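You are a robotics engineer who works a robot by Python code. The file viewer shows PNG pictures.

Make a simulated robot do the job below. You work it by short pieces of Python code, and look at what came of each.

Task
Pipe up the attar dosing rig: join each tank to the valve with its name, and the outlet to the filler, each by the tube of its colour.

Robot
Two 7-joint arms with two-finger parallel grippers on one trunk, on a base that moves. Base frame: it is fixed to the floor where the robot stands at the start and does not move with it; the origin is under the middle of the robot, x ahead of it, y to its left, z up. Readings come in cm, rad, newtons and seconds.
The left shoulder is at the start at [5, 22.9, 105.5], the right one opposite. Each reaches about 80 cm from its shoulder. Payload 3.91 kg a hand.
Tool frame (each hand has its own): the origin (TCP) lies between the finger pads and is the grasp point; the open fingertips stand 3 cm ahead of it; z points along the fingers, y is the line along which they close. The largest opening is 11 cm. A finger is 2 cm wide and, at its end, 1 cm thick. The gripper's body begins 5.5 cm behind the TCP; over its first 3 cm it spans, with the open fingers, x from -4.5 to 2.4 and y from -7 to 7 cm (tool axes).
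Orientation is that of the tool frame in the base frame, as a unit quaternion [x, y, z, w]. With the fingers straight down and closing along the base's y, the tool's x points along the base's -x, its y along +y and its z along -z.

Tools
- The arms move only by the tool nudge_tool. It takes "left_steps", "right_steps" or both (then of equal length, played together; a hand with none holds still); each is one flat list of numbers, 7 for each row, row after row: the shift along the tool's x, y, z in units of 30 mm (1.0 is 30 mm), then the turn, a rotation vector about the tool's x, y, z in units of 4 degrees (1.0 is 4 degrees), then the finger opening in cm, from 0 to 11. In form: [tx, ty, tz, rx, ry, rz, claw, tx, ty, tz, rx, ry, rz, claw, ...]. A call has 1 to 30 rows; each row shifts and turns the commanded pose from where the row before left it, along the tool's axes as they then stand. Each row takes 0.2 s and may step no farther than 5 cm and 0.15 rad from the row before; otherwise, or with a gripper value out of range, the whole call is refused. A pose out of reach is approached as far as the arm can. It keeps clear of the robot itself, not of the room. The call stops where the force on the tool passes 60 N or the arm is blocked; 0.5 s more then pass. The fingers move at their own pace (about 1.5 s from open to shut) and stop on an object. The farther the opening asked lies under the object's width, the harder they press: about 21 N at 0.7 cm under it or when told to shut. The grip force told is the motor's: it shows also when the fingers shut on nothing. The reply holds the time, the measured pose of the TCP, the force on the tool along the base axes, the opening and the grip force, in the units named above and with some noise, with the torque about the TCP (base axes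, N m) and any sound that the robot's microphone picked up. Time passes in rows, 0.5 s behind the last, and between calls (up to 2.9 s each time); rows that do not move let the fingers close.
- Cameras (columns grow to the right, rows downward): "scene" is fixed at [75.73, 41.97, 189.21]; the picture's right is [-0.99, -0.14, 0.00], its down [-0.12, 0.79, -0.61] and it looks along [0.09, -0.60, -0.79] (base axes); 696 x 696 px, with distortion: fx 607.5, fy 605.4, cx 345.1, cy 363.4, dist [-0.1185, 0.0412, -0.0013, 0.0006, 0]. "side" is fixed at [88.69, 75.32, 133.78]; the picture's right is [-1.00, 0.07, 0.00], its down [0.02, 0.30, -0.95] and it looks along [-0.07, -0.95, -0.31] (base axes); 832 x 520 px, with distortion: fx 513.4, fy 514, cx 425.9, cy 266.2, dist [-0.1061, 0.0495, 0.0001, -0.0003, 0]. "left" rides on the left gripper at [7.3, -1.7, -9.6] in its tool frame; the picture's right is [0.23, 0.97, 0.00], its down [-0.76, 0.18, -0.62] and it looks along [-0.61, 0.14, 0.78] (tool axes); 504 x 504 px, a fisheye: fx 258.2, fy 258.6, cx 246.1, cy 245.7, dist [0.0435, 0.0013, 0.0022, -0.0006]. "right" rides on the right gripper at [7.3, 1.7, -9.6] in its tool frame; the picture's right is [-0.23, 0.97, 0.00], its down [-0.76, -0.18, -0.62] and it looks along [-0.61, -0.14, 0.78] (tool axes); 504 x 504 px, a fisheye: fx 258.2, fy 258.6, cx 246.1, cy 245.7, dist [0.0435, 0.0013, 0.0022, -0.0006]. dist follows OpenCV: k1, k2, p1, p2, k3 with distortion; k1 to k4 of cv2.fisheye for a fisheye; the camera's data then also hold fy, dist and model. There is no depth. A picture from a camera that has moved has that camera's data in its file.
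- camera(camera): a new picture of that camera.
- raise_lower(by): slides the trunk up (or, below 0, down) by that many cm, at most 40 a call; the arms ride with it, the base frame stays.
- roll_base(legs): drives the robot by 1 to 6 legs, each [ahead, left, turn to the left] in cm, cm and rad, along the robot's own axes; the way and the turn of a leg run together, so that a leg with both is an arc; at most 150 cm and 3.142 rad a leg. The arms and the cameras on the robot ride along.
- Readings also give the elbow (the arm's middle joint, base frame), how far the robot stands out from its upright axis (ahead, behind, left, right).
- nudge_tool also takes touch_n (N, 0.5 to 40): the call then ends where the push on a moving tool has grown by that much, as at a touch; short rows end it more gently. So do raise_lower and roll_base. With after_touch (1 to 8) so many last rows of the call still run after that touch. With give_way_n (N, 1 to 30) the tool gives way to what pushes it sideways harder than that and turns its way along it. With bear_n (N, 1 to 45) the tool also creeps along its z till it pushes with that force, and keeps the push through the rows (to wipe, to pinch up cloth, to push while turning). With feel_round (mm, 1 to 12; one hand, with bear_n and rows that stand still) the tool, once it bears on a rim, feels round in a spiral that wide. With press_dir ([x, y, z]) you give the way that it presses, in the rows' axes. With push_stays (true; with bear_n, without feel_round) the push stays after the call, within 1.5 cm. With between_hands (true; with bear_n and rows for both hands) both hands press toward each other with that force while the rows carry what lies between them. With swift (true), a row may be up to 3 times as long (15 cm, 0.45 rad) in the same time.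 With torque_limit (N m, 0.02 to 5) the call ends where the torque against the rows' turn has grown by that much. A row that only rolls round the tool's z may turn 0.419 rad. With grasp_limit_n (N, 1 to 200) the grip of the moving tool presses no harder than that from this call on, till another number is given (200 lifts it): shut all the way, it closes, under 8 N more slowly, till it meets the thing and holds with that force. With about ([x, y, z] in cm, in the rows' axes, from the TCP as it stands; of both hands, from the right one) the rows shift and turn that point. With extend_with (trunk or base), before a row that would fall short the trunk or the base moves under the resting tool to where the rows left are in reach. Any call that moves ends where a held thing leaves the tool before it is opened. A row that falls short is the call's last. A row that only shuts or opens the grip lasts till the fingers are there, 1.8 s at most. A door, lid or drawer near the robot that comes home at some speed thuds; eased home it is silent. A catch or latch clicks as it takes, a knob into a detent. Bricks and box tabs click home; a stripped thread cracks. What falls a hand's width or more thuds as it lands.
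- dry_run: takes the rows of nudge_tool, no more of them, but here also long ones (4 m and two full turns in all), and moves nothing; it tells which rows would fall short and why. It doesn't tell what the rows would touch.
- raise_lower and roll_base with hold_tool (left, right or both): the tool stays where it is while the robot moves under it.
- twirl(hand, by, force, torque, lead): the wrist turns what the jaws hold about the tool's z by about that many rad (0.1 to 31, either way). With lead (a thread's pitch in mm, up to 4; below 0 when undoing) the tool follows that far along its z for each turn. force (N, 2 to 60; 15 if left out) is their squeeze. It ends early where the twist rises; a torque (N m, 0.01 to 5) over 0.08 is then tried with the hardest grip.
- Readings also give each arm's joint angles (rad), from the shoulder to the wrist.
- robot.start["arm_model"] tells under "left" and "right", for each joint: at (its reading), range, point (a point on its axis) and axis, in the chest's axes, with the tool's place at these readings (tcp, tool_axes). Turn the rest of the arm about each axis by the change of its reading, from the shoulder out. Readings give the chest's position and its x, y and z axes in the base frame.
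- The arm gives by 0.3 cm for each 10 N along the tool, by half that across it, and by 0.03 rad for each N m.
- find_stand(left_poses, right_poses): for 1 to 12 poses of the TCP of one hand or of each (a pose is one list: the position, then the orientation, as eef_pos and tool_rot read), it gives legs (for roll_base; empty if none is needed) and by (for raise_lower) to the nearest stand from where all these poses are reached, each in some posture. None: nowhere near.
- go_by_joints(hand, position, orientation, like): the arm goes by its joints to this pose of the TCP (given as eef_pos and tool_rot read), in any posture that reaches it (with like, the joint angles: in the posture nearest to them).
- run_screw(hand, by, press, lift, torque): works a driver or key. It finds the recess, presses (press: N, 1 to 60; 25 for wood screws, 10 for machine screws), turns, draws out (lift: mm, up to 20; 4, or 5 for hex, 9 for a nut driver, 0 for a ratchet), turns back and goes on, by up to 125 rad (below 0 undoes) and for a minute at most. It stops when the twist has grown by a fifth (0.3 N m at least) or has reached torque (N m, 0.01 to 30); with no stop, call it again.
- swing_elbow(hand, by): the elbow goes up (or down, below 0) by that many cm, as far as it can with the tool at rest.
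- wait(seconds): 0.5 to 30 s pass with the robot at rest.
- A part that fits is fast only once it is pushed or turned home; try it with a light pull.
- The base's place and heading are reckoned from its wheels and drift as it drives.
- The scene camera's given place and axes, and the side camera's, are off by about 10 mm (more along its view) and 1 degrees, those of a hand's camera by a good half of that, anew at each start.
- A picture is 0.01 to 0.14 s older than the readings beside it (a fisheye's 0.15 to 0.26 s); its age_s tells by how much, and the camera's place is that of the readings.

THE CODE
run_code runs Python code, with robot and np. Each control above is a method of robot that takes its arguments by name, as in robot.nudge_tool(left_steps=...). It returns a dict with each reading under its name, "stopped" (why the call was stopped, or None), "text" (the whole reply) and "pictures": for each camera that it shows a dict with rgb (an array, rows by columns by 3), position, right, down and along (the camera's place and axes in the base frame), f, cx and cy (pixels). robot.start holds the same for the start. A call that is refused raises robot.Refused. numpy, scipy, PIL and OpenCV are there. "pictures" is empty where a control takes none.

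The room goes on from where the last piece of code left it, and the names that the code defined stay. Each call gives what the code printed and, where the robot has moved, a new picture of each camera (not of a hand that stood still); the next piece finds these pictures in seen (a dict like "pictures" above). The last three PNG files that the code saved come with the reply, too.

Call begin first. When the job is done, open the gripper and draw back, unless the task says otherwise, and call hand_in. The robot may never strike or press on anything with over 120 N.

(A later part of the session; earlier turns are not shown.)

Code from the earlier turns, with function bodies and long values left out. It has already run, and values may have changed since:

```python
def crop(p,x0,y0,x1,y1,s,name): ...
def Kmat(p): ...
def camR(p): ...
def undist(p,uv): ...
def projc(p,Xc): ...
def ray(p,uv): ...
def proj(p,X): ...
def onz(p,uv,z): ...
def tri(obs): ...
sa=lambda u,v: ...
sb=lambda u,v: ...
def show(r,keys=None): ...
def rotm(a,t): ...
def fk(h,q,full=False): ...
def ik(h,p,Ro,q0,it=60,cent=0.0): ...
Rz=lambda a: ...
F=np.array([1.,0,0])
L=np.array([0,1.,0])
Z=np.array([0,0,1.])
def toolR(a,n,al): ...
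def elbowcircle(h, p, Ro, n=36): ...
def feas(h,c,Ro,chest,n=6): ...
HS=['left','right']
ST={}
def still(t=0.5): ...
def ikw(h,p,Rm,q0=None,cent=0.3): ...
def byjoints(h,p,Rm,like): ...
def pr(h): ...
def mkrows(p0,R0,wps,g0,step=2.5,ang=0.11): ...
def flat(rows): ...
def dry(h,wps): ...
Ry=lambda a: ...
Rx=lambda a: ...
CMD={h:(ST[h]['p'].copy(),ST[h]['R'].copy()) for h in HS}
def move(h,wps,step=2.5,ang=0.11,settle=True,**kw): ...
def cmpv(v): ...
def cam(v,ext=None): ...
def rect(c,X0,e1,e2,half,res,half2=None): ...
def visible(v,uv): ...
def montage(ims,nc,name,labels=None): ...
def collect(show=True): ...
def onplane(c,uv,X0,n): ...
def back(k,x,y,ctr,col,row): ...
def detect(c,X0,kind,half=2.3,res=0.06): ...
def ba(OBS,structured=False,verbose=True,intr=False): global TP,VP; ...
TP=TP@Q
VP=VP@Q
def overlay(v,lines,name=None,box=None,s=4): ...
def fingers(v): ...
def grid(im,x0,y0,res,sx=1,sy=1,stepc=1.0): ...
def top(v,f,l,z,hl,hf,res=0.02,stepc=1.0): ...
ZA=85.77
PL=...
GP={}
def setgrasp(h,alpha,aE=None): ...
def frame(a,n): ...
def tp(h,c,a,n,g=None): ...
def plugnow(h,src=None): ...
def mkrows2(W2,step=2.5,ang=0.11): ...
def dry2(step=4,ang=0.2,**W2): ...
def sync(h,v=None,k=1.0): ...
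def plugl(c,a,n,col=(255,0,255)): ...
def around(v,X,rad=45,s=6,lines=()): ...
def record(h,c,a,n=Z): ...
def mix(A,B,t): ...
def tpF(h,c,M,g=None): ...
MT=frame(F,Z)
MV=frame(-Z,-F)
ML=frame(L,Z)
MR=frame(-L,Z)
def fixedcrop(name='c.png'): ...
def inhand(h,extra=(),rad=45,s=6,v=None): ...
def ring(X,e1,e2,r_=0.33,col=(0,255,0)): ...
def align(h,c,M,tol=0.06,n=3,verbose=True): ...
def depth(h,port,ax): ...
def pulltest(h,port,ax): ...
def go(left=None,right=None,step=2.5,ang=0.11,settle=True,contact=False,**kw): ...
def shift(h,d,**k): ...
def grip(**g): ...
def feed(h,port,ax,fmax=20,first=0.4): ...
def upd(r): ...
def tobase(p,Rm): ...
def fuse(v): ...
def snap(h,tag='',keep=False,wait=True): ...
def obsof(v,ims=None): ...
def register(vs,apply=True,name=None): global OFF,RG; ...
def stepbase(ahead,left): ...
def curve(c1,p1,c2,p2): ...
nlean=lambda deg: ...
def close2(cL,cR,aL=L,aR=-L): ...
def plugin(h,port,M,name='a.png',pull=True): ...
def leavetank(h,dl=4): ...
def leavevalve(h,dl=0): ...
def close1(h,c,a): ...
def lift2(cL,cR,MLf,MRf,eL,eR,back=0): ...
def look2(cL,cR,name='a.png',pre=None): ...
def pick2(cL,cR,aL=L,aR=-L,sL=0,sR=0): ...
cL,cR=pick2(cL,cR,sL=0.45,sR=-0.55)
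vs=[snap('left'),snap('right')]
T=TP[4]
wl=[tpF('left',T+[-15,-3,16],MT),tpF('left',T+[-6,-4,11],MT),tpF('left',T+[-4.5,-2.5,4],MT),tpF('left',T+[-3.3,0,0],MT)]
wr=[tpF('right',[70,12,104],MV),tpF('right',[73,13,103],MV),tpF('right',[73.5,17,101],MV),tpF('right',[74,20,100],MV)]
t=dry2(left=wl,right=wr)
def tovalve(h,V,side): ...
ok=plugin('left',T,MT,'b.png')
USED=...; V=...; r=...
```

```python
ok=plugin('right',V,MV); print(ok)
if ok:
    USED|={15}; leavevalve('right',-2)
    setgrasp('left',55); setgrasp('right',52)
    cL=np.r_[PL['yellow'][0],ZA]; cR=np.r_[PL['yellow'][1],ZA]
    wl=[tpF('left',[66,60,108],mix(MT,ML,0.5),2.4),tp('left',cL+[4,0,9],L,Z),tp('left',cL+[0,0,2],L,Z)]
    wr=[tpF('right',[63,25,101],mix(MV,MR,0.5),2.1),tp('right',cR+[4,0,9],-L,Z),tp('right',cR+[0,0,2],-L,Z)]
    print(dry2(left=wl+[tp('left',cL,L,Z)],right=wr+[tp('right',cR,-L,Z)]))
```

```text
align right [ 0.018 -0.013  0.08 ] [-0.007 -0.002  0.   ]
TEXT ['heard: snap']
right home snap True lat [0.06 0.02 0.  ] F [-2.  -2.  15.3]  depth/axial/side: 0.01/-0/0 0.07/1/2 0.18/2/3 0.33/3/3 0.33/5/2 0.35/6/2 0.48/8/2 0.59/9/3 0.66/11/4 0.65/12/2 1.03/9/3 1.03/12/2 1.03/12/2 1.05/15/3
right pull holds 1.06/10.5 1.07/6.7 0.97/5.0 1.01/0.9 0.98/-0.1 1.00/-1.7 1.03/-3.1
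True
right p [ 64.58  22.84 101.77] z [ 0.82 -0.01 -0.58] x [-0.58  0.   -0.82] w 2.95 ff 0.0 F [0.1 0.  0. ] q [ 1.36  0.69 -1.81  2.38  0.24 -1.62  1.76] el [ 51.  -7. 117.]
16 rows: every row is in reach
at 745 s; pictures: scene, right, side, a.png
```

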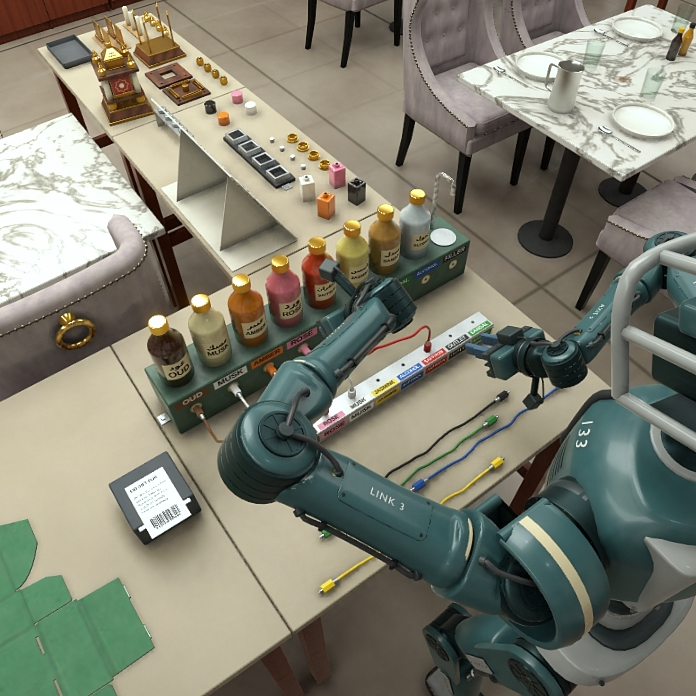

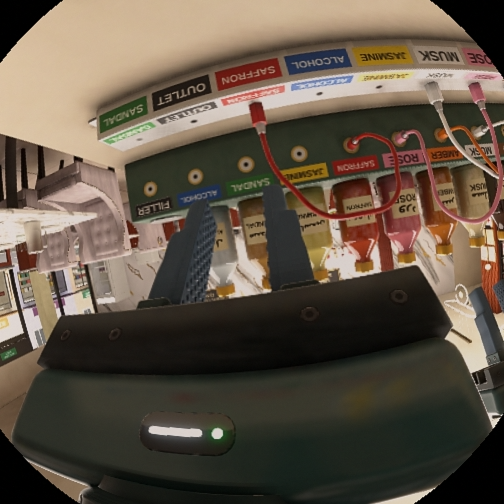

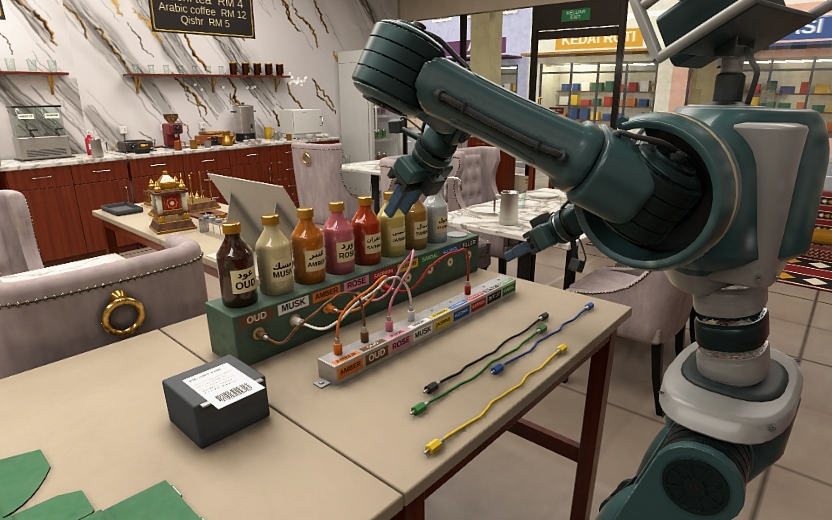

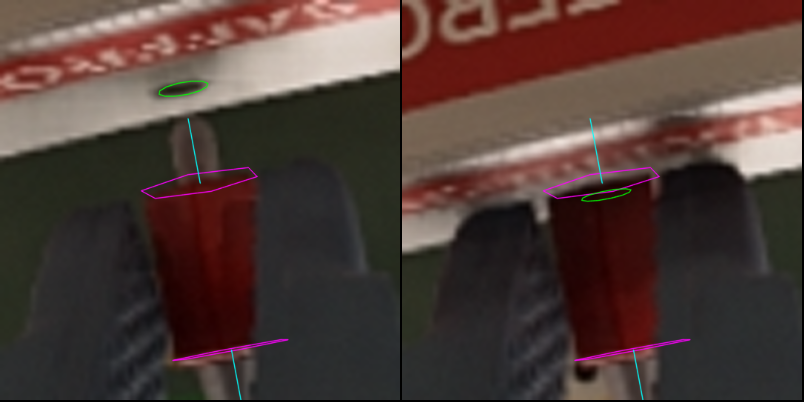

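```python
go(left=wl[:2],right=wr[:2],step=2.0,ang=0.11); pre=[snap('left'),snap('right')]
go(left=wl[2:],right=wr[2:],step=1.5); look2(cL,cR)
```

```text
left p [49.64 67.49 90.4 ] z [ 0.    0.58 -0.82] x [-0.    0.82  0.58] w 2.36 ff 0.2 F [-0.1 -0.2 -0.1] q [ 1.57  0.97 -2.33  2.36  0.98 -1.68 -0.  ] el [ 48.  82. 121.]
right p [49.76 30.79 90.27] z [-0.   -0.62 -0.78] x [-0.01 -0.78  0.62] w 2.06 ff 0.0 F [-0.4  0.2 -0.1] q [ 1.54 -0.17 -2.13  1.77  1.66 -1.66  0.35] el [ 58.  18. 120.]
at 754 s; pictures: scene, right, left, side, a.png
```

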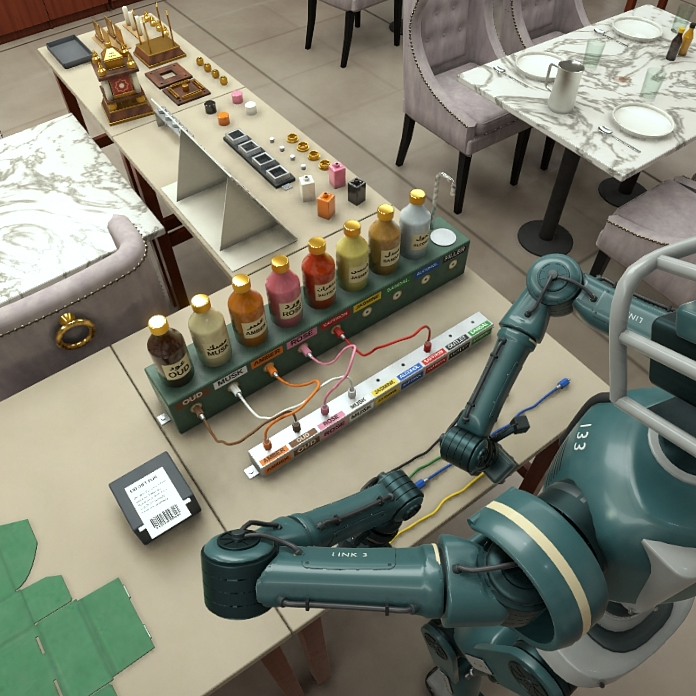

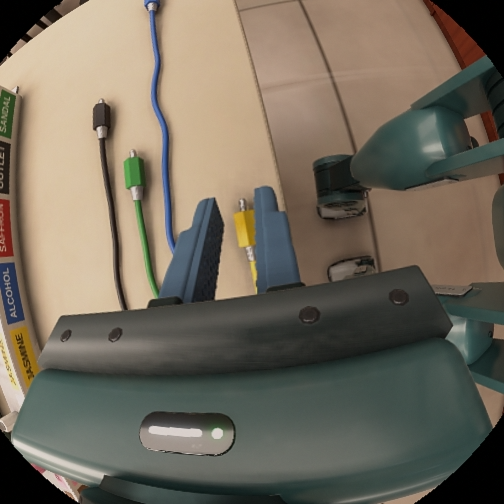

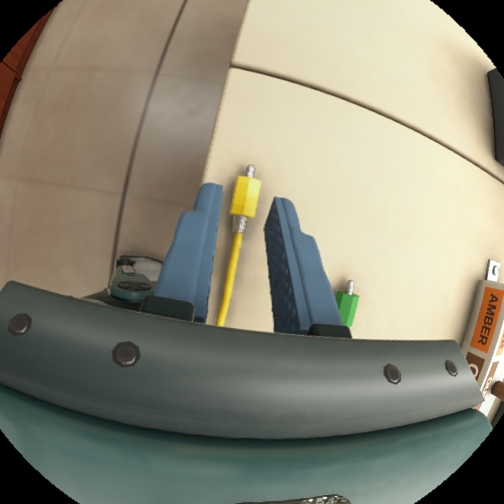

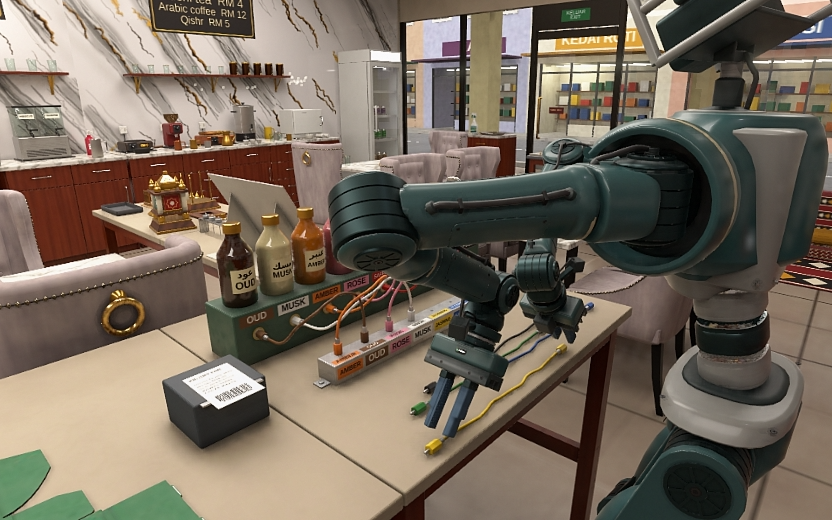

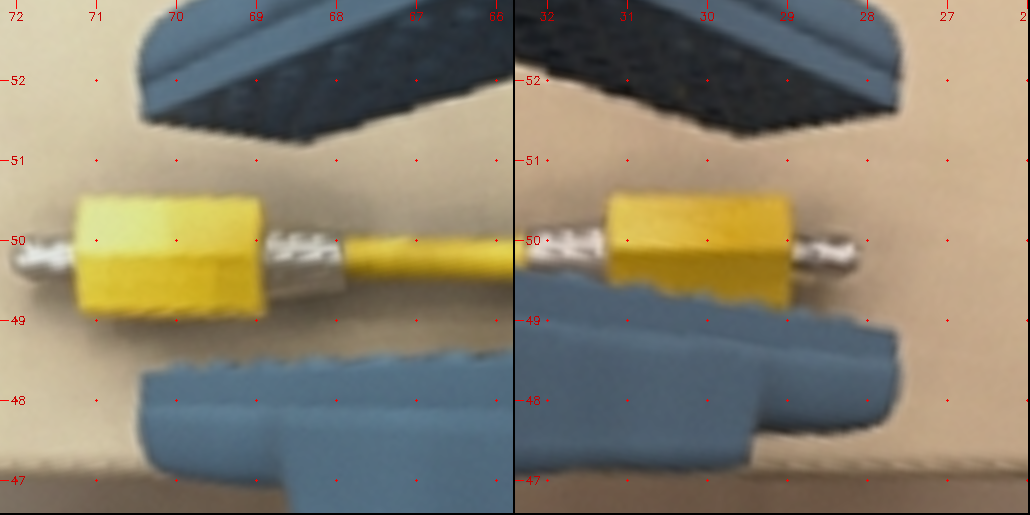

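```python
cL=np.array([49.78,70.08,ZA]); cR=np.array([49.83,30.1,ZA])
cL,cR=pick2(cL,cR)
lift2(cL,cR,MV,MT,[68,53,104],[71,27,107],back=11)
VS=[snap('left'),snap('right')]
T=TP[5]
wr=[tpF('right',T+[-13,-3,16],MT),tpF('right',T+[-5.5,-1,10],MT),tpF('right',T+[-4.2,0,3],MT),tpF('right',T+[-3.3,0,0],MT)]
wl=[tpF('left',[70,52,104],MV),tpF('left',[72,49,104],MV),tpF('left',[72,47.5,103],MV),tpF('left',[72,46.5,102.5],MV)]
t=dry2(left=wl,right=wr); print(t); assert 'every row' in t
r=go(left=wl[:2],right=wr[:2],step=1.2,touch_n=3); assert not r['bad']
VS+=[snap('left'),snap('right')]
r=go(left=wl[2:],right=wr[2:],step=0.8,touch_n=3); pr('left'); pr('right')
VS+=[snap('left'),snap('right')]; register(VS)
montage([inhand('left'),inhand('right',[ring(T,L,Z)])],2,'a.png')
```

```text
F [-0.063  0.191 -0.02 ] [ 0.021  0.035 -0.03 ]
left grasp [-0.146  0.     3.008] [0.823 0.    0.568]
right grasp [-0.157  0.     2.864] [0.787 0.    0.616]
w 1.46 1.46 F [ 0.331 -0.207  0.36 ] [-0.268  0.199 -0.11 ]
16 rows: left hand would fall short: row 14, 15, 16 (row 14: joint 4 at its end (1 is at the shoulder); short by 1.7 cm and 0.122 rad; another posture of the arm reaches the last pose; with extend_with the robot looks for a place from which the rows are in reach)
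Traceback (most recent call last):
  File "code62", line 4, in <module>
    lift2(cL,cR,MV,MT,[68,53,104],[71,27,107],back=11)
    ~~~~~^^^^^^^^^^^^^^^^^^^^^^^^^^^^^^^^^^^^^^^^^^^^^
  File "code52", line 13, in lift2
    t=dry2(left=wl,right=wr); print(t); assert 'every row' in t
                                               ^^^^^^^^^^^^^^^^
AssertionError
at 764 s; pictures: scene, right, left, side
```

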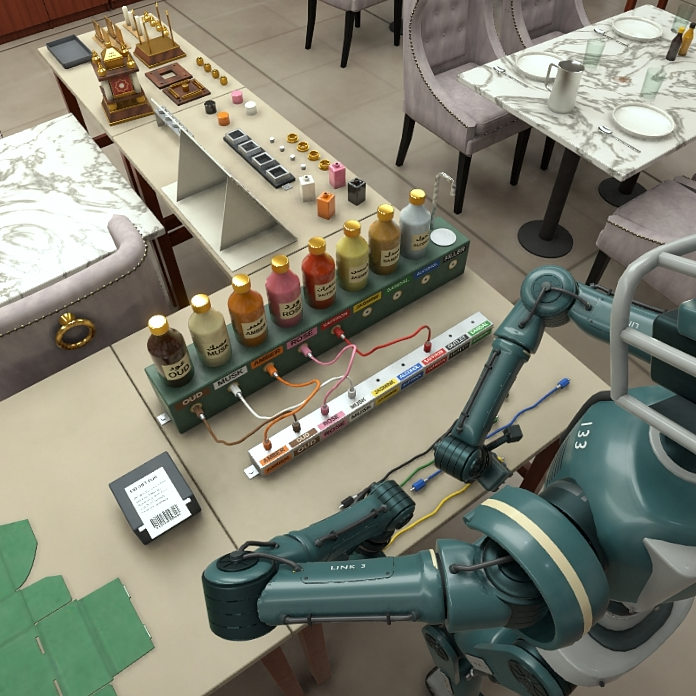

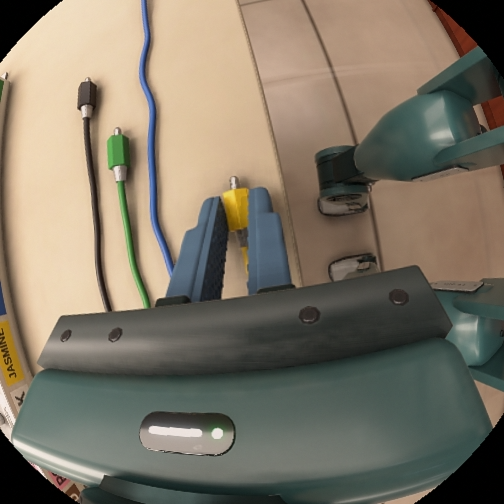

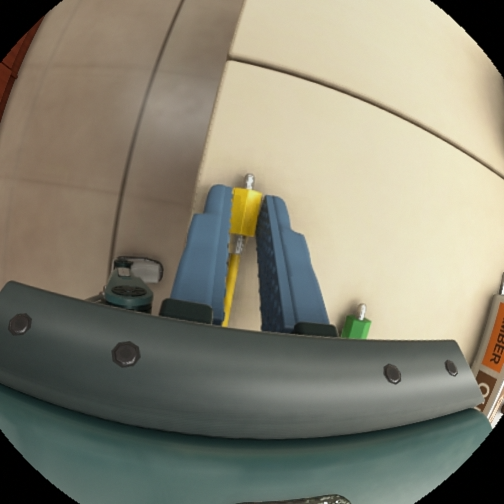

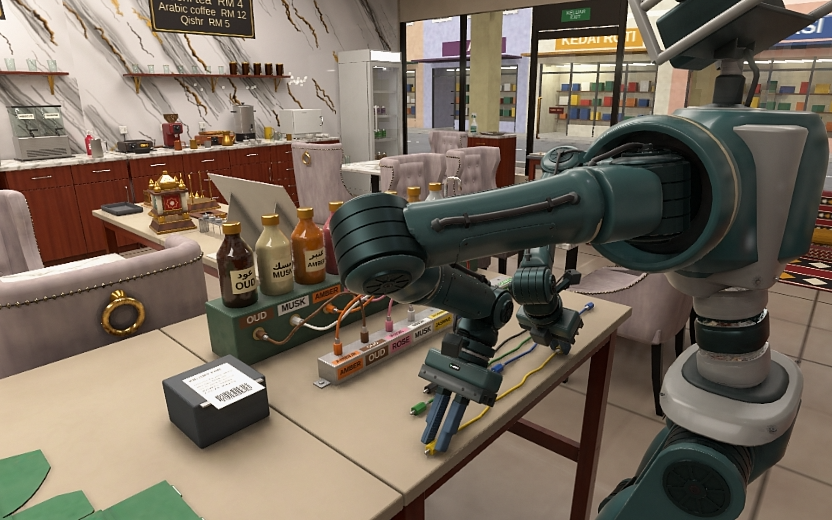

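```python
lift2(cL,cR,MV,MT,[70.5,52,103],[73,27,107],back=14)
VS=[snap('left'),snap('right')]
T=TP[5]
wr=[tpF('right',T+[-13,-3,16],MT),tpF('right',T+[-5.5,-1,10],MT),tpF('right',T+[-4.2,0,3],MT),tpF('right',T+[-3.3,0,0],MT)]
wl=[tpF('left',[71,51,103.5],MV),tpF('left',[72,49,103.5],MV),tpF('left',[72,47.5,103],MV),tpF('left',[72,46.5,102.5],MV)]
t=dry2(left=wl,right=wr); print(t); assert 'every row' in t
r=go(left=wl[:2],right=wr[:2],step=1.2,touch_n=3); assert not r['bad']
VS+=[snap('left'),snap('right')]
r=go(left=wl[2:],right=wr[2:],step=0.8,touch_n=3); pr('left'); pr('right')
VS+=[snap('left'),snap('right')]; register(VS)
montage([inhand('left'),inhand('right',[ring(T,L,Z)])],2,'a.png')
```

```text
16 rows: every row is in reach
left p [ 68.09  52.   104.36] z [ 0.82  0.01 -0.57] x [-0.57  0.   -0.82] w 1.46 ff 20.8 F [-0.1 -0.2 -0.6] q [ 1.43  0.94 -1.78  2.4   0.3  -1.44  1.66] el [ 49.  81. 121.]
right p [ 71.28  26.94 109.34] z [ 0.62  0.01 -0.79] x [ 0.79 -0.    0.62] w 1.46 ff 21.0 F [0.3 0.1 0. ] q [ 2.06  0.44 -2.07  2.04  1.13 -1.14 -1.41] el [ 53.   0. 136.]
8 rows: every row is in reach
left p [ 69.63  46.54 103.9 ] z [ 0.82  0.01 -0.57] x [-0.57  0.   -0.82] w 1.46 ff 20.8 F [ 0.2  0.3 -0.1] q [ 1.4   0.71 -1.76  2.27  0.31 -1.53  1.71] el [ 54.  76. 120.]
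right p [86.92 29.69 93.42] z [ 0.62  0.01 -0.79] x [ 0.79 -0.    0.62] w 1.46 ff 20.9 F [ 0.2  0.5 -0.2] q [ 1.59  0.11 -2.17  1.17  1.05 -0.77 -1.67] el [ 59.  10. 123.]
register n [1, 2, 1, 0, 2, 2] shift [-0.024  0.025 -0.009] yaw 0.0009 rms 0.04 max 0.1
at 789 s; pictures: scene, right, left, side, a.png
```

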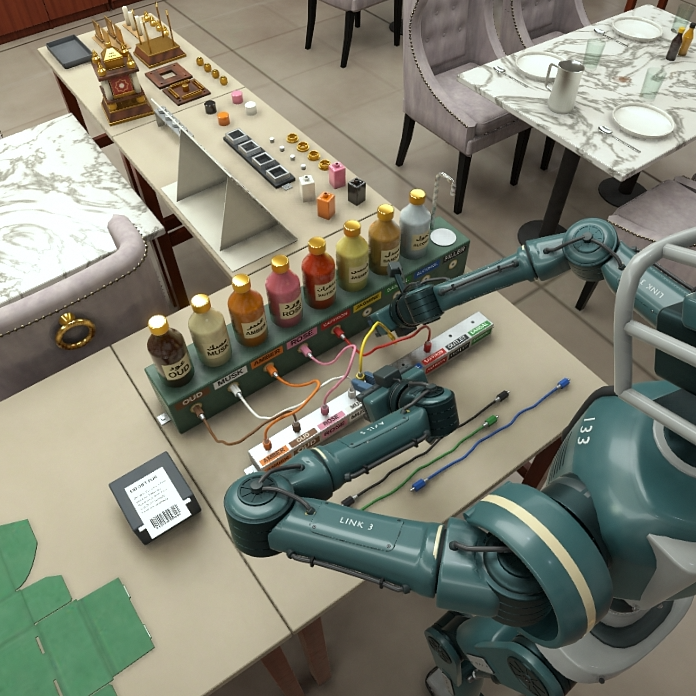

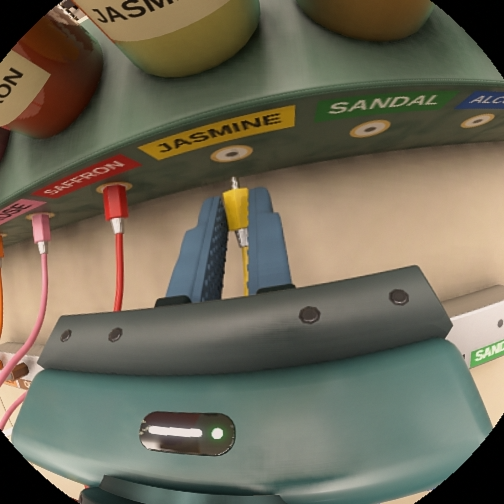

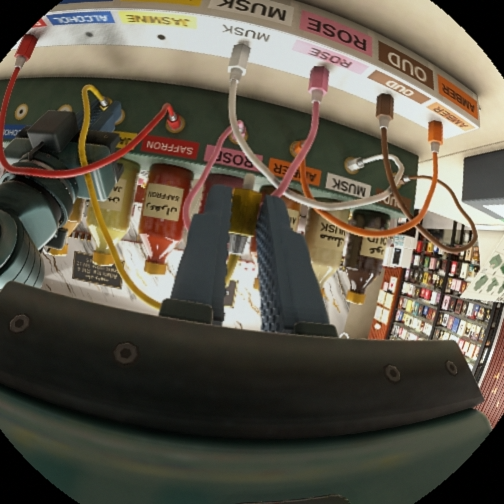

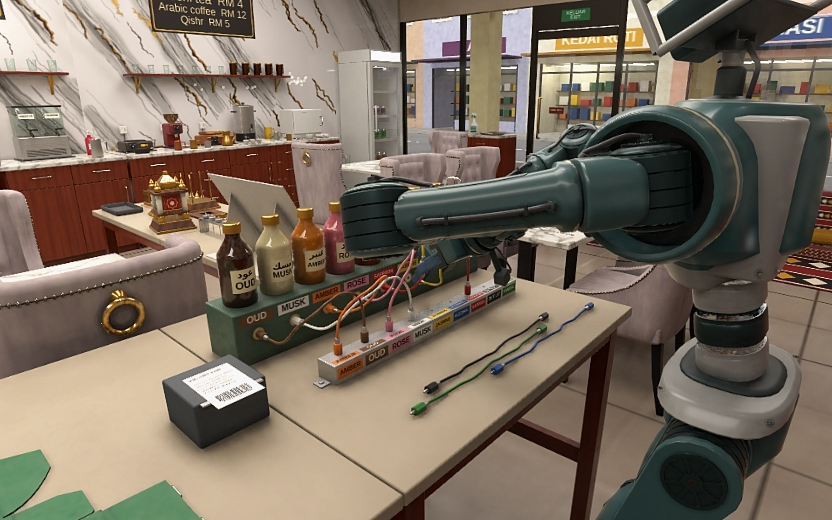

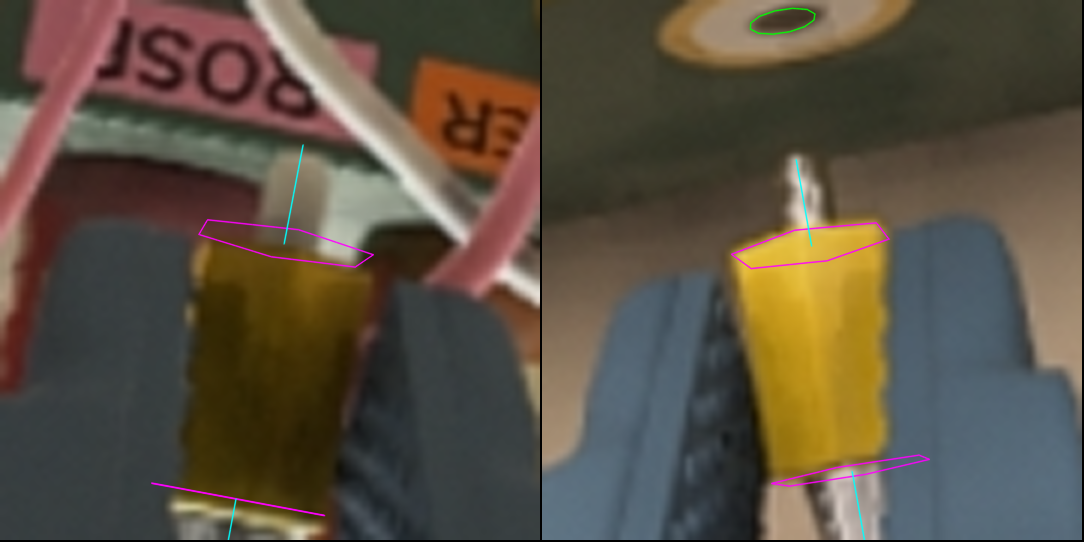

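```python
GP['left']['c']=GP['left']['c']-0.12*GP['left']['a']
ok=plugin('right',T,MT,'b.png'); print(ok)
if ok:
    USED|={5}
    if leavetank('right',-6):
        p,Rm=CMD['right']; r=go(right=[(p+[-6,-10,2],Rm)],step=2)
        V=VP[4]; tovalve('left',V,1); fixedcrop()
```

```text
align right [ 0.073 -0.013 -0.073] [-0.    -0.002  0.001]
 align right [-0.055 -0.115  0.09 ] [-0.    -0.002  0.001]
 align right [-0.086  0.08  -0.109] [-0.    -0.001 -0.007]
TEXT ['heard: snap']
right home snap True lat [ 0.   -0.01 -0.01] F [-15.6  -2.6   0.1]  depth/axial/side: -0.00/1/1 0.10/2/1 0.18/4/2 0.36/5/2 0.38/6/2 0.43/9/3 0.45/9/3 0.54/12/2 0.88/9/2 0.94/9/2 0.95/11/2 0.96/16/3
right pull holds 0.95/11.0 0.89/4.9 0.95/2.4 0.84/-3.0
True
right p [ 83.12  23.46 107.49] z [ 0.61  0.   -0.79] x [ 0.79 -0.    0.61] w 2.96 ff 0.0 F [0.1 0.  0.3] q [ 1.92  0.41 -2.12  1.6   1.21 -0.93 -1.77] el [ 55.   0. 133.]
6 rows: every row is in reach
left p [74.94 38.3  93.08] z [ 0.82  0.   -0.57] x [-0.57  0.   -0.82] w 1.46 ff 21.0 F [-0.3 -0.1 -0.3] q [ 1.22  0.37 -1.83  1.78  0.16 -1.39  1.8 ] el [ 56.  67. 114.]
at 835 s; pictures: scene, right, left, side, b.png, a.png, c.png
```

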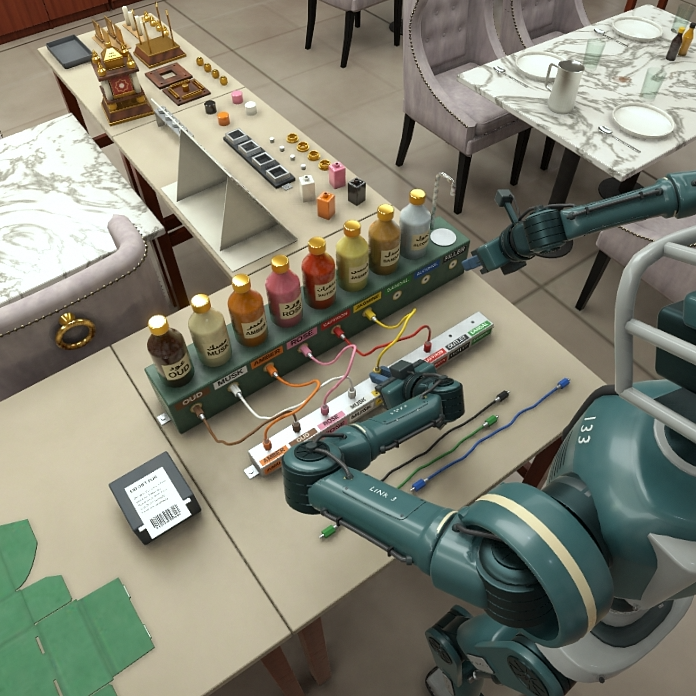

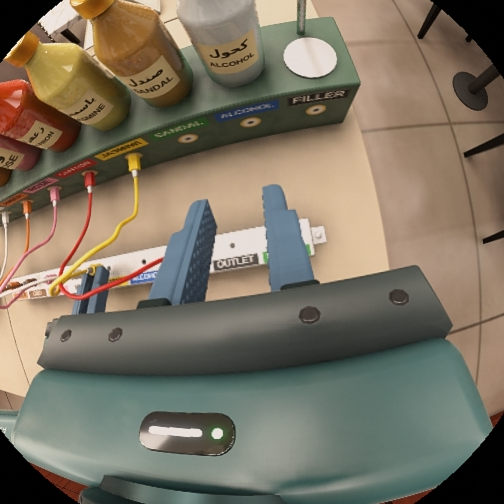

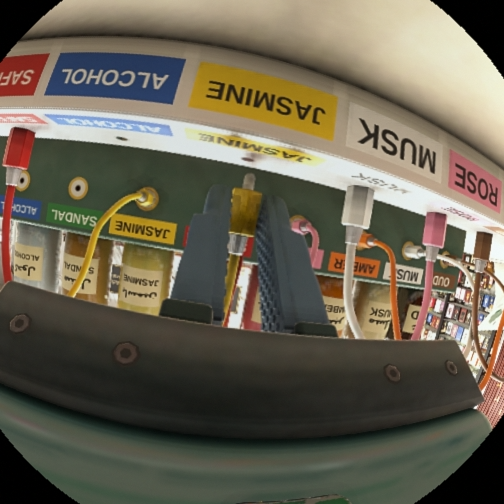

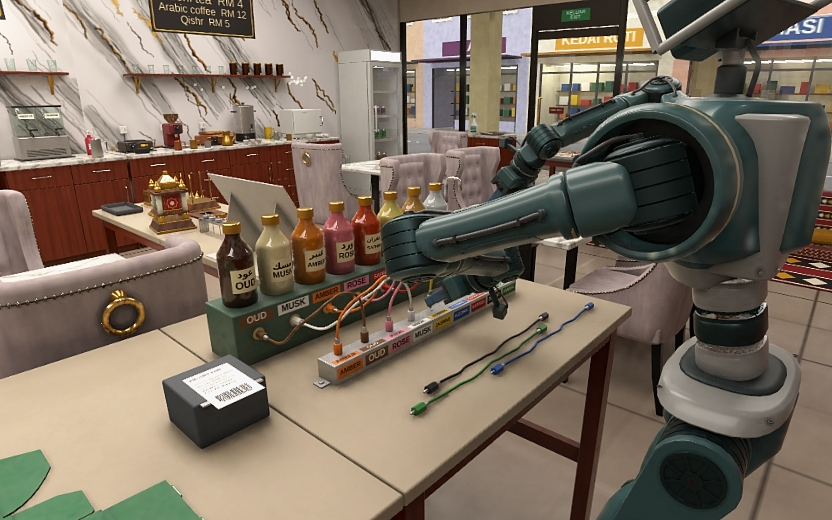

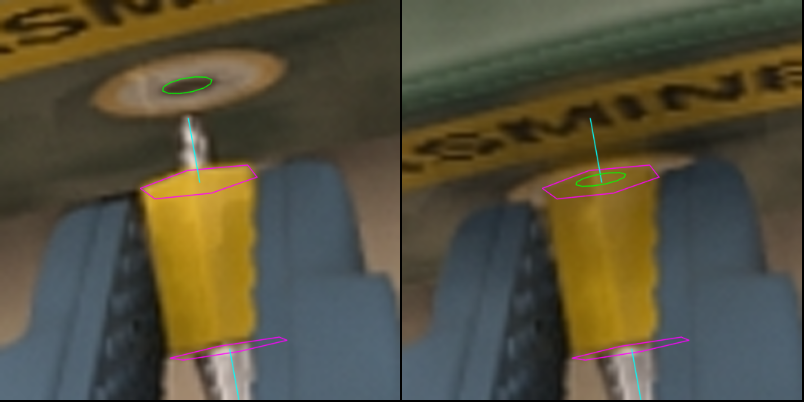

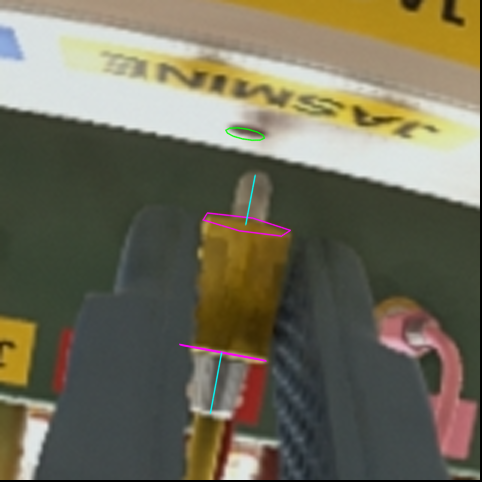

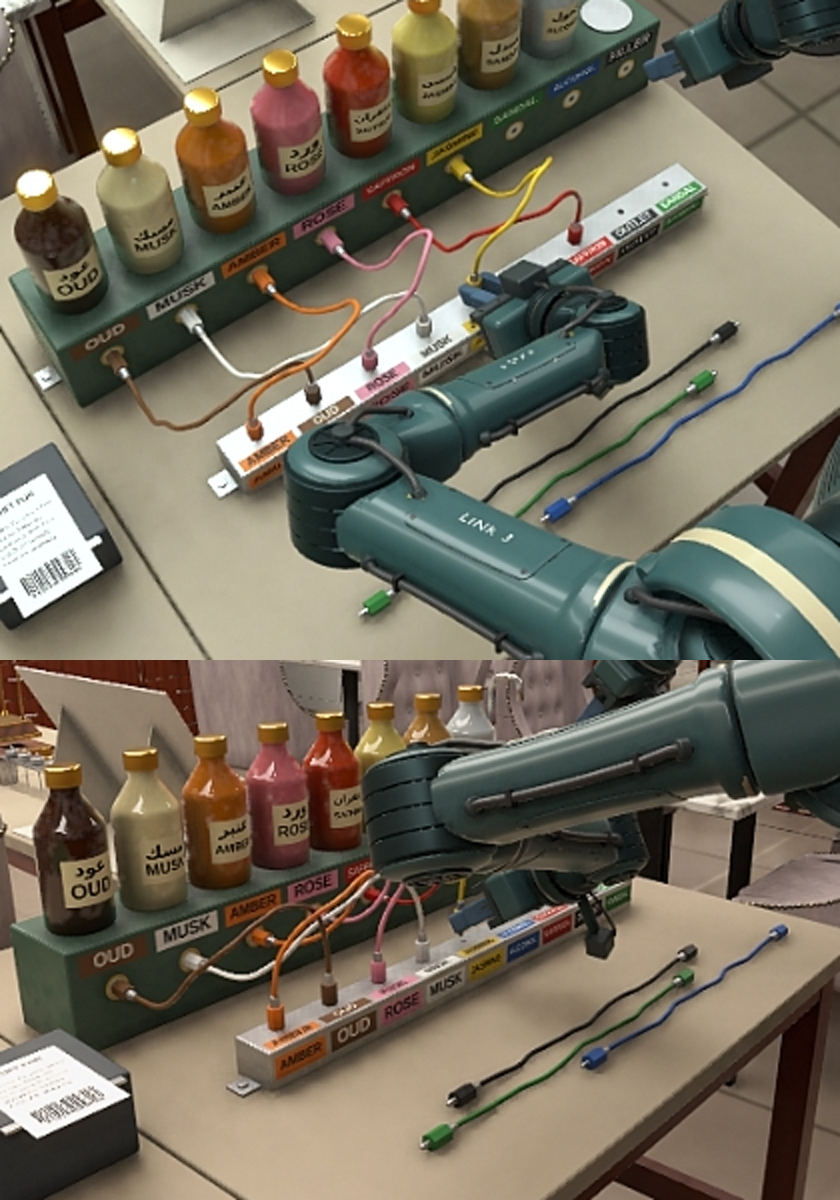

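```python
ok=plugin('left',V,MV,'b.png'); print(ok)
def reseat(h,port,ax,by=0.35):
    grip(**{h:2.1}); sync(h); shift(h,-ax*by,step=0.1); grip(**{h:0})
    v=snap(h); p0=v['P'].copy(); im0=around(v,port-ax*0.5,45,4); log=[]
    for i in range(12):
        r=shift(h,ax*0.12,step=0.06); v=snap(h,wait=False); fa=-(ST[h]['f']@ax); log.append(f"{(v['P']-p0)@ax:.2f}/{fa:.0f}")
        if fa>13: break
    print('reseat',' '.join(log)); im1=around(v,port-ax*0.5,45,4)
    for i in range(8):
        fa=-(ST[h]['f']@ax)
        if fa<2: break
        shift(h,-ax*np.clip(fa/40,0.08,0.25),step=0.08)
    print(ST[h]['f']); montage([im0,im1],2,'a.png')
if ok: reseat('left',V,-Z)
```

```text
align left [-0.058 -0.042  0.035] [-0.005  0.001  0.   ]
 align left [-0.023 -0.062  0.042] [ 0.003 -0.005  0.   ]
 align left [ 0.017  0.048 -0.04 ] [ 0.003 -0.005  0.   ]
TEXT ['heard: snap']
left home snap True lat [ 0.11 -0.04  0.  ] F [-0.3  0.5 13.4]  depth/axial/side: 0.16/1/1 0.16/2/1 0.18/2/1 0.30/5/1 0.37/6/1 0.45/7/1 0.54/9/1 0.52/11/2 0.55/12/2 0.96/9/1 0.96/11/2 1.01/13/1
left pull holds 0.98/8.3 0.96/4.5 0.96/0.3 0.97/-2.3 1.01/-3.2
True
reseat 0.05/2 0.09/4 0.06/6 0.02/10 0.07/11 0.10/13
[0.368 0.082 0.6  ]
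at 875 s; pictures: scene, left, side, b.png, a.png
```

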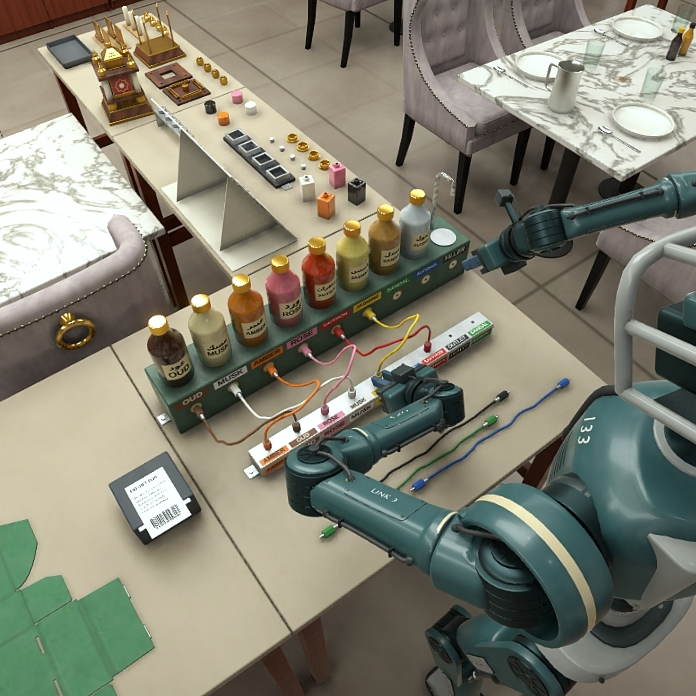

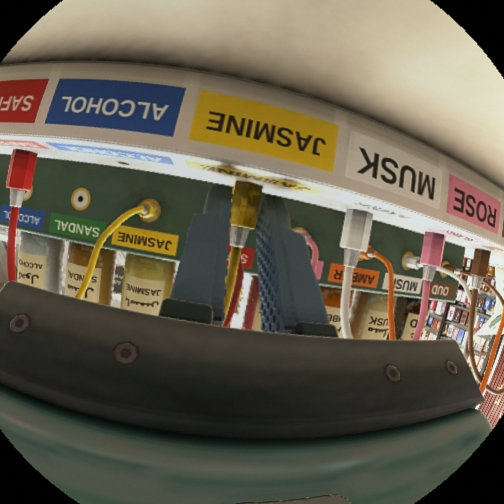

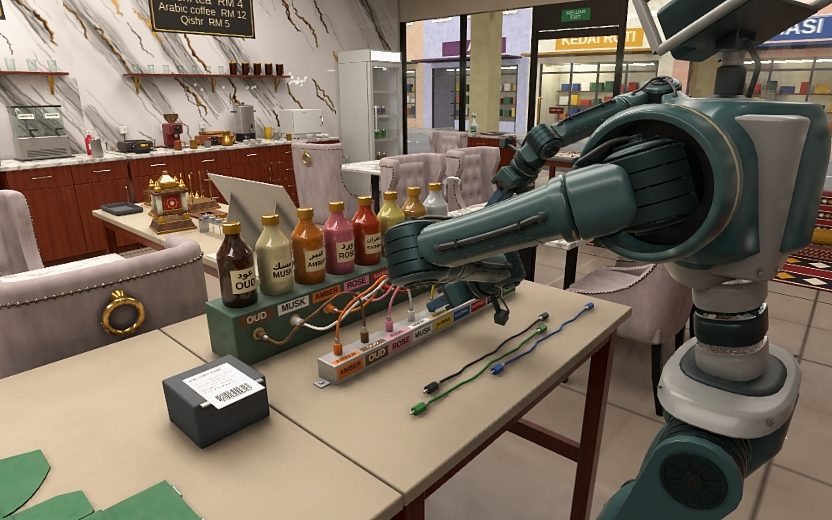

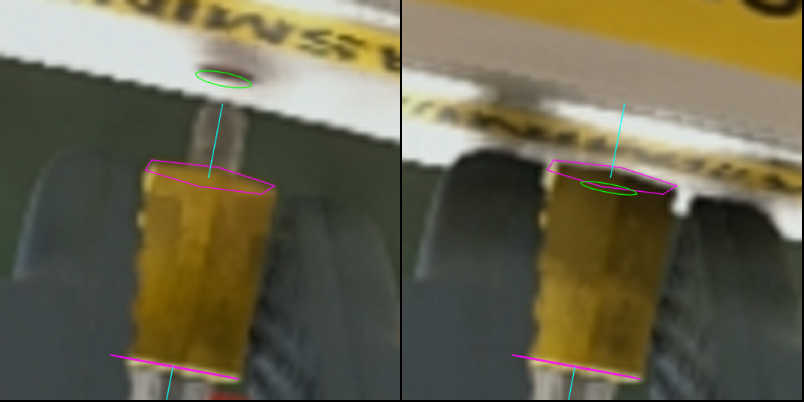

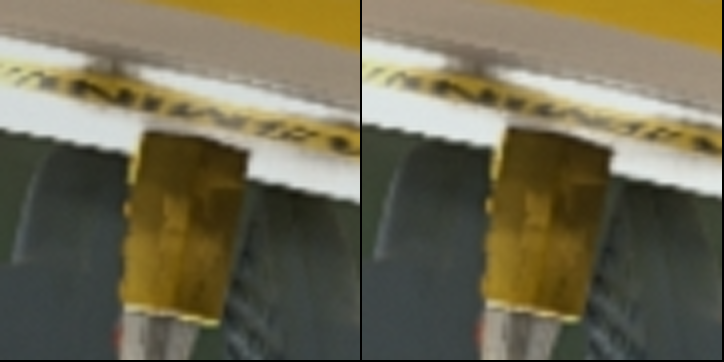

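```python
USED|={13}; leavevalve('left',3)
setgrasp('left',55,aE=0.08); setgrasp('right',52,aE=0.11)
cL=np.r_[PL['blue'][0],ZA]; cR=np.r_[PL['blue'][1],ZA]
wl=[tpF('left',[63,44,101],mix(MV,ML,0.5),2.1),tp('left',cL+[4,0,9],L,Z),tp('left',cL+[0,0,2],L,Z)]
wr=[tpF('right',[66,7,103],mix(MT,MR,0.5),2.4),tp('right',cR+[4,0,9],-L,Z),tp('right',cR+[0,0,2],-L,Z)]
t=dry2(left=wl+[tp('left',cL,L,Z)],right=wr+[tp('right',cR,-L,Z)]); print(t); assert 'every row' in t
go(left=wl[:2],right=wr[:2],step=2.0,ang=0.11); pre=[snap('left'),snap('right')]
go(left=wl[2:],right=wr[2:],step=1.5); look2(cL,cR,pre=pre)
```

```text
left p [ 64.49  40.94 101.93] z [ 0.82 -0.   -0.57] x [-0.57  0.   -0.82] w 2.97 ff 0.1 F [0.3 0.  0.1] q [ 1.29  0.49 -1.77  2.3   0.23 -1.77  1.81] el [ 56.  70. 116.]
16 rows: every row is in reach
left p [55.02 43.25 90.06] z [-0.    0.57 -0.82] x [0.   0.82 0.57] w 2.06 ff 0.0 F [ 0.  -0.1 -0.1] q [ 1.48  0.08 -2.12  1.79  1.48 -1.64  0.22] el [ 60.  58. 121.]
right p [54.95  7.14 89.98] z [ 0.   -0.61 -0.79] x [ 0.   -0.79  0.61] w 2.38 ff 0.0 F [ 0.2 -0.2  0.3] q [ 1.49  0.66 -2.22  2.08  1.11 -1.68 -0.02] el [ 52.  -6. 122.]
at 894 s; pictures: scene, right, left, side, a.png
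```

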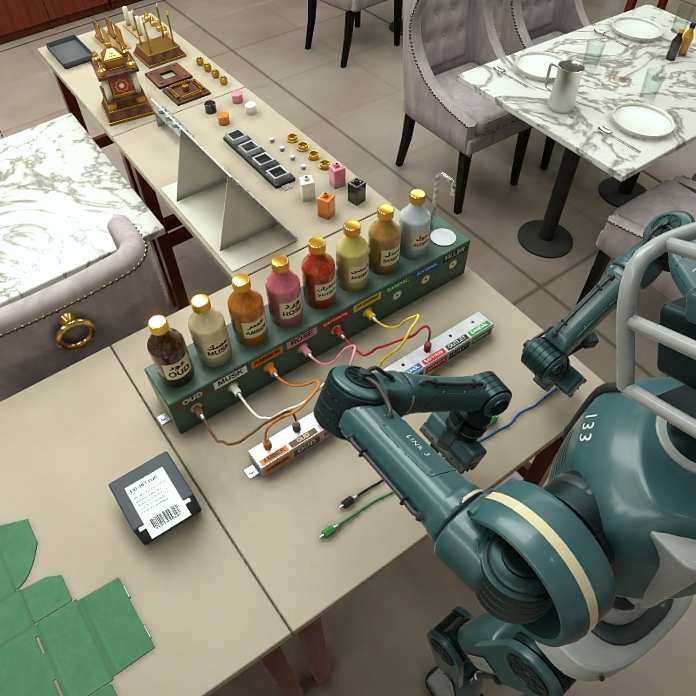

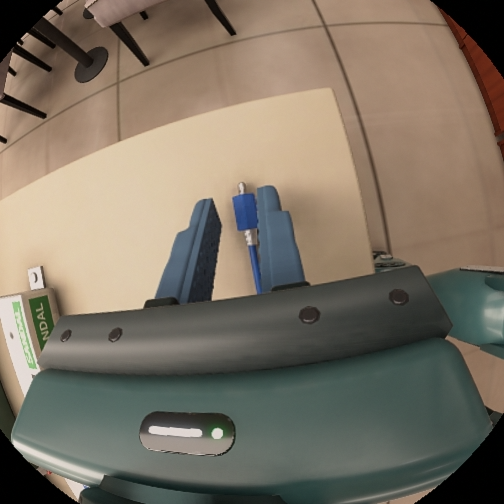

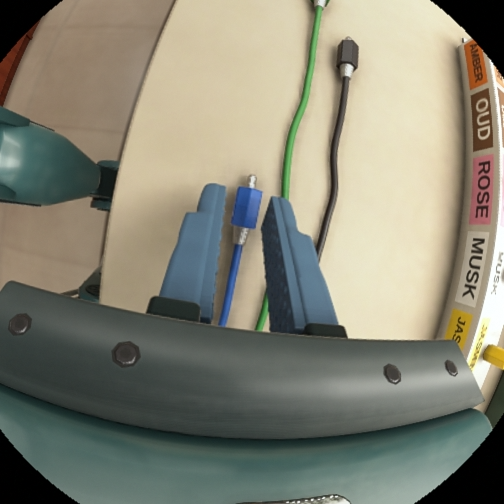

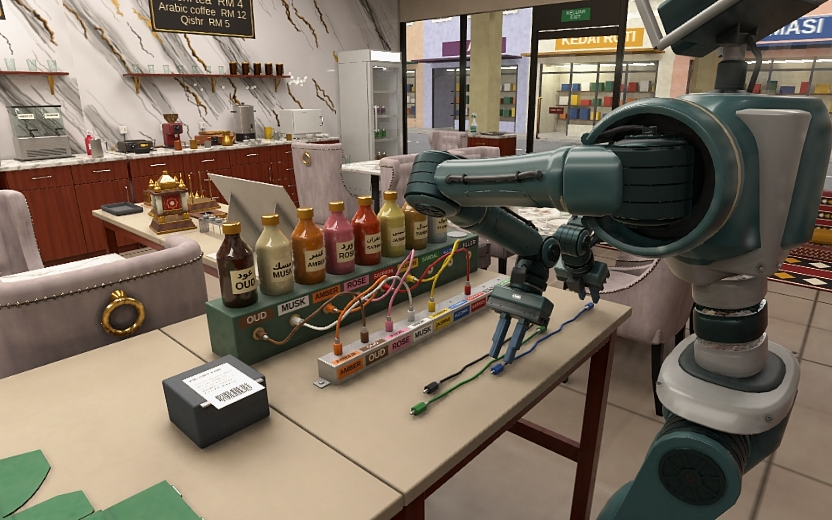

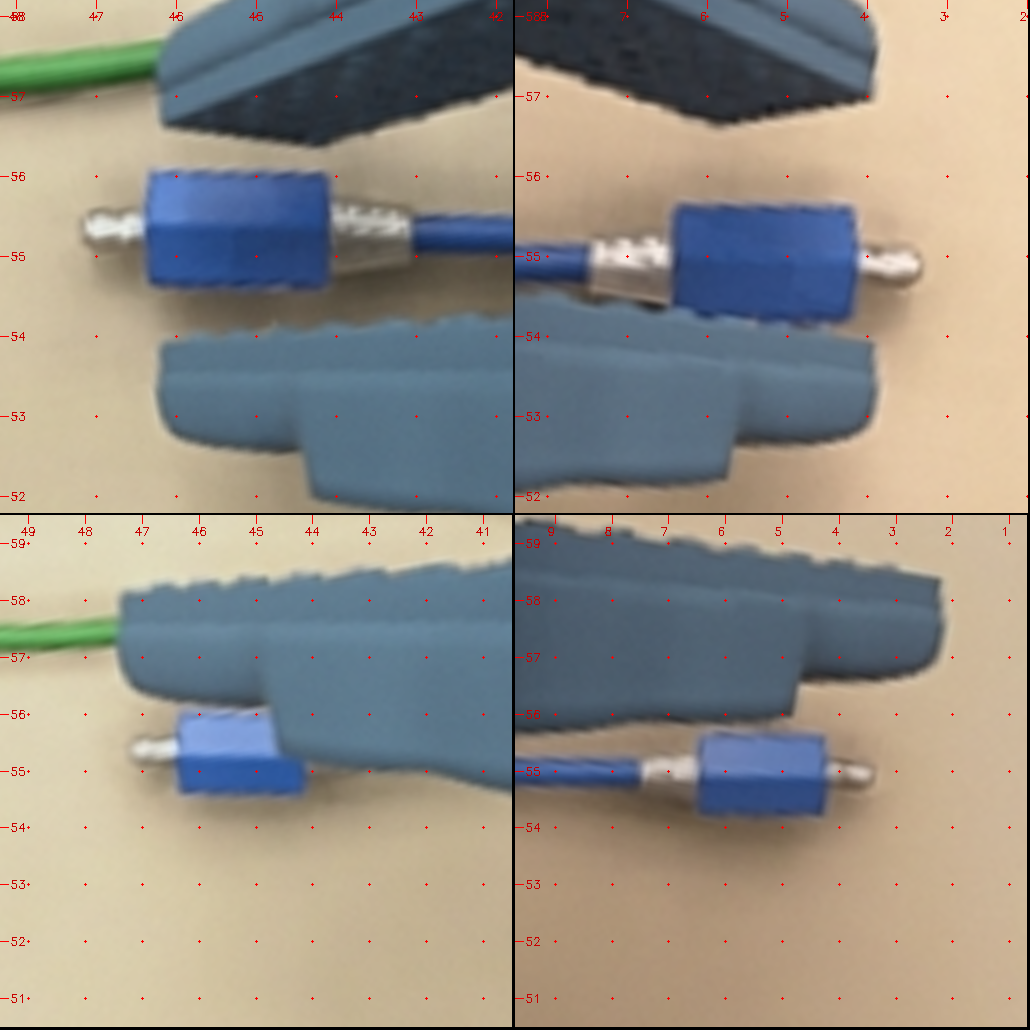

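```python
cL=np.array([55.33,45.2,ZA]); cR=np.array([54.92,5.3,ZA])
cL,cR=pick2(cL,cR,sL=-0.45)
lift2(cL,cR,MV,MT,[70,37,103],[73,11,105],back=7)
VS+=[snap('left'),snap('right')]
T=TP[7]
wr=[tpF('right',T+[-12,-2,13],MT),tpF('right',T+[-5.5,-1,8],MT),tpF('right',T+[-4.2,0,3],MT),tpF('right',T+[-3.3,0,0],MT)]
wl=[tpF('left',[71,35,103],MV),tpF('left',[72,33,103],MV),tpF('left',[72,31,102],MV),tpF('left',[72,30,101.5],MV)]
t=dry2(left=wl,right=wr); print(t); assert 'every row' in t
r=go(left=wl[:2],right=wr[:2],step=1.2,touch_n=3); assert not r['bad']
VS+=[snap('left'),snap('right')]
r=go(left=wl[2:],right=wr[2:],step=0.8,touch_n=3); pr('left'); pr('right')
VS+=[snap('left'),snap('right')]; register(VS)
montage([inhand('left'),inhand('right',[ring(T,L,Z)])],2,'a.png')
```

```text
F [ 0.048 -0.248  0.22 ] [ 0.036  0.049 -0.08 ]
left grasp [-0.053  0.     2.89 ] [0.818 0.    0.575]
right grasp [-0.164  0.     3.047] [0.788 0.    0.616]
w 1.46 1.46 F [0.256 0.239 0.49 ] [ 0.345 -0.25   0.18 ]
16 rows: every row is in reach
left p [ 67.56  36.92 104.67] z [ 0.82 -0.   -0.57] x [-0.57 -0.   -0.82] w 1.46 ff 21.0 F [ 0.1 -0.1  0. ] q [ 1.55  0.33 -1.87  2.15  0.48 -1.67  1.94] el [ 59.  65. 123.]
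right p [ 71.41  10.9  107.4 ] z [ 0.62  0.   -0.79] x [0.79 0.   0.62] w 1.46 ff 21.4 F [ 0.2 -0.1  0.1] q [ 2.02  0.99 -2.17  2.17  0.97 -1.02 -1.77] el [ 44. -13. 131.]
8 rows: every row is in reach
left p [ 69.57  29.9  103.05] z [ 0.82 -0.   -0.57] x [-0.57 -0.   -0.82] w 1.46 ff 20.7 F [ 0.2  0.3 -0. ] q [ 1.5   0.1  -1.84  1.88  0.5  -1.64  1.92] el [ 59.  59. 121.]
right p [86.9  12.68 93.55] z [ 0.62  0.   -0.79] x [0.79 0.   0.62] w 1.46 ff 21.2 F [ 0.   0.  -0.1] q [ 1.59  0.55 -2.15  1.35  0.97 -0.64 -1.87] el [ 55.  -4. 124.]
register n [0, 1, 0, 0, 1, 1, 1, 3, 2, 2, 2, 2] shift [ 0.031 -0.013  0.001] yaw -0.0016 rms 0.05 max 0.12
at 927 s; pictures: scene, right, left, side, a.png
```

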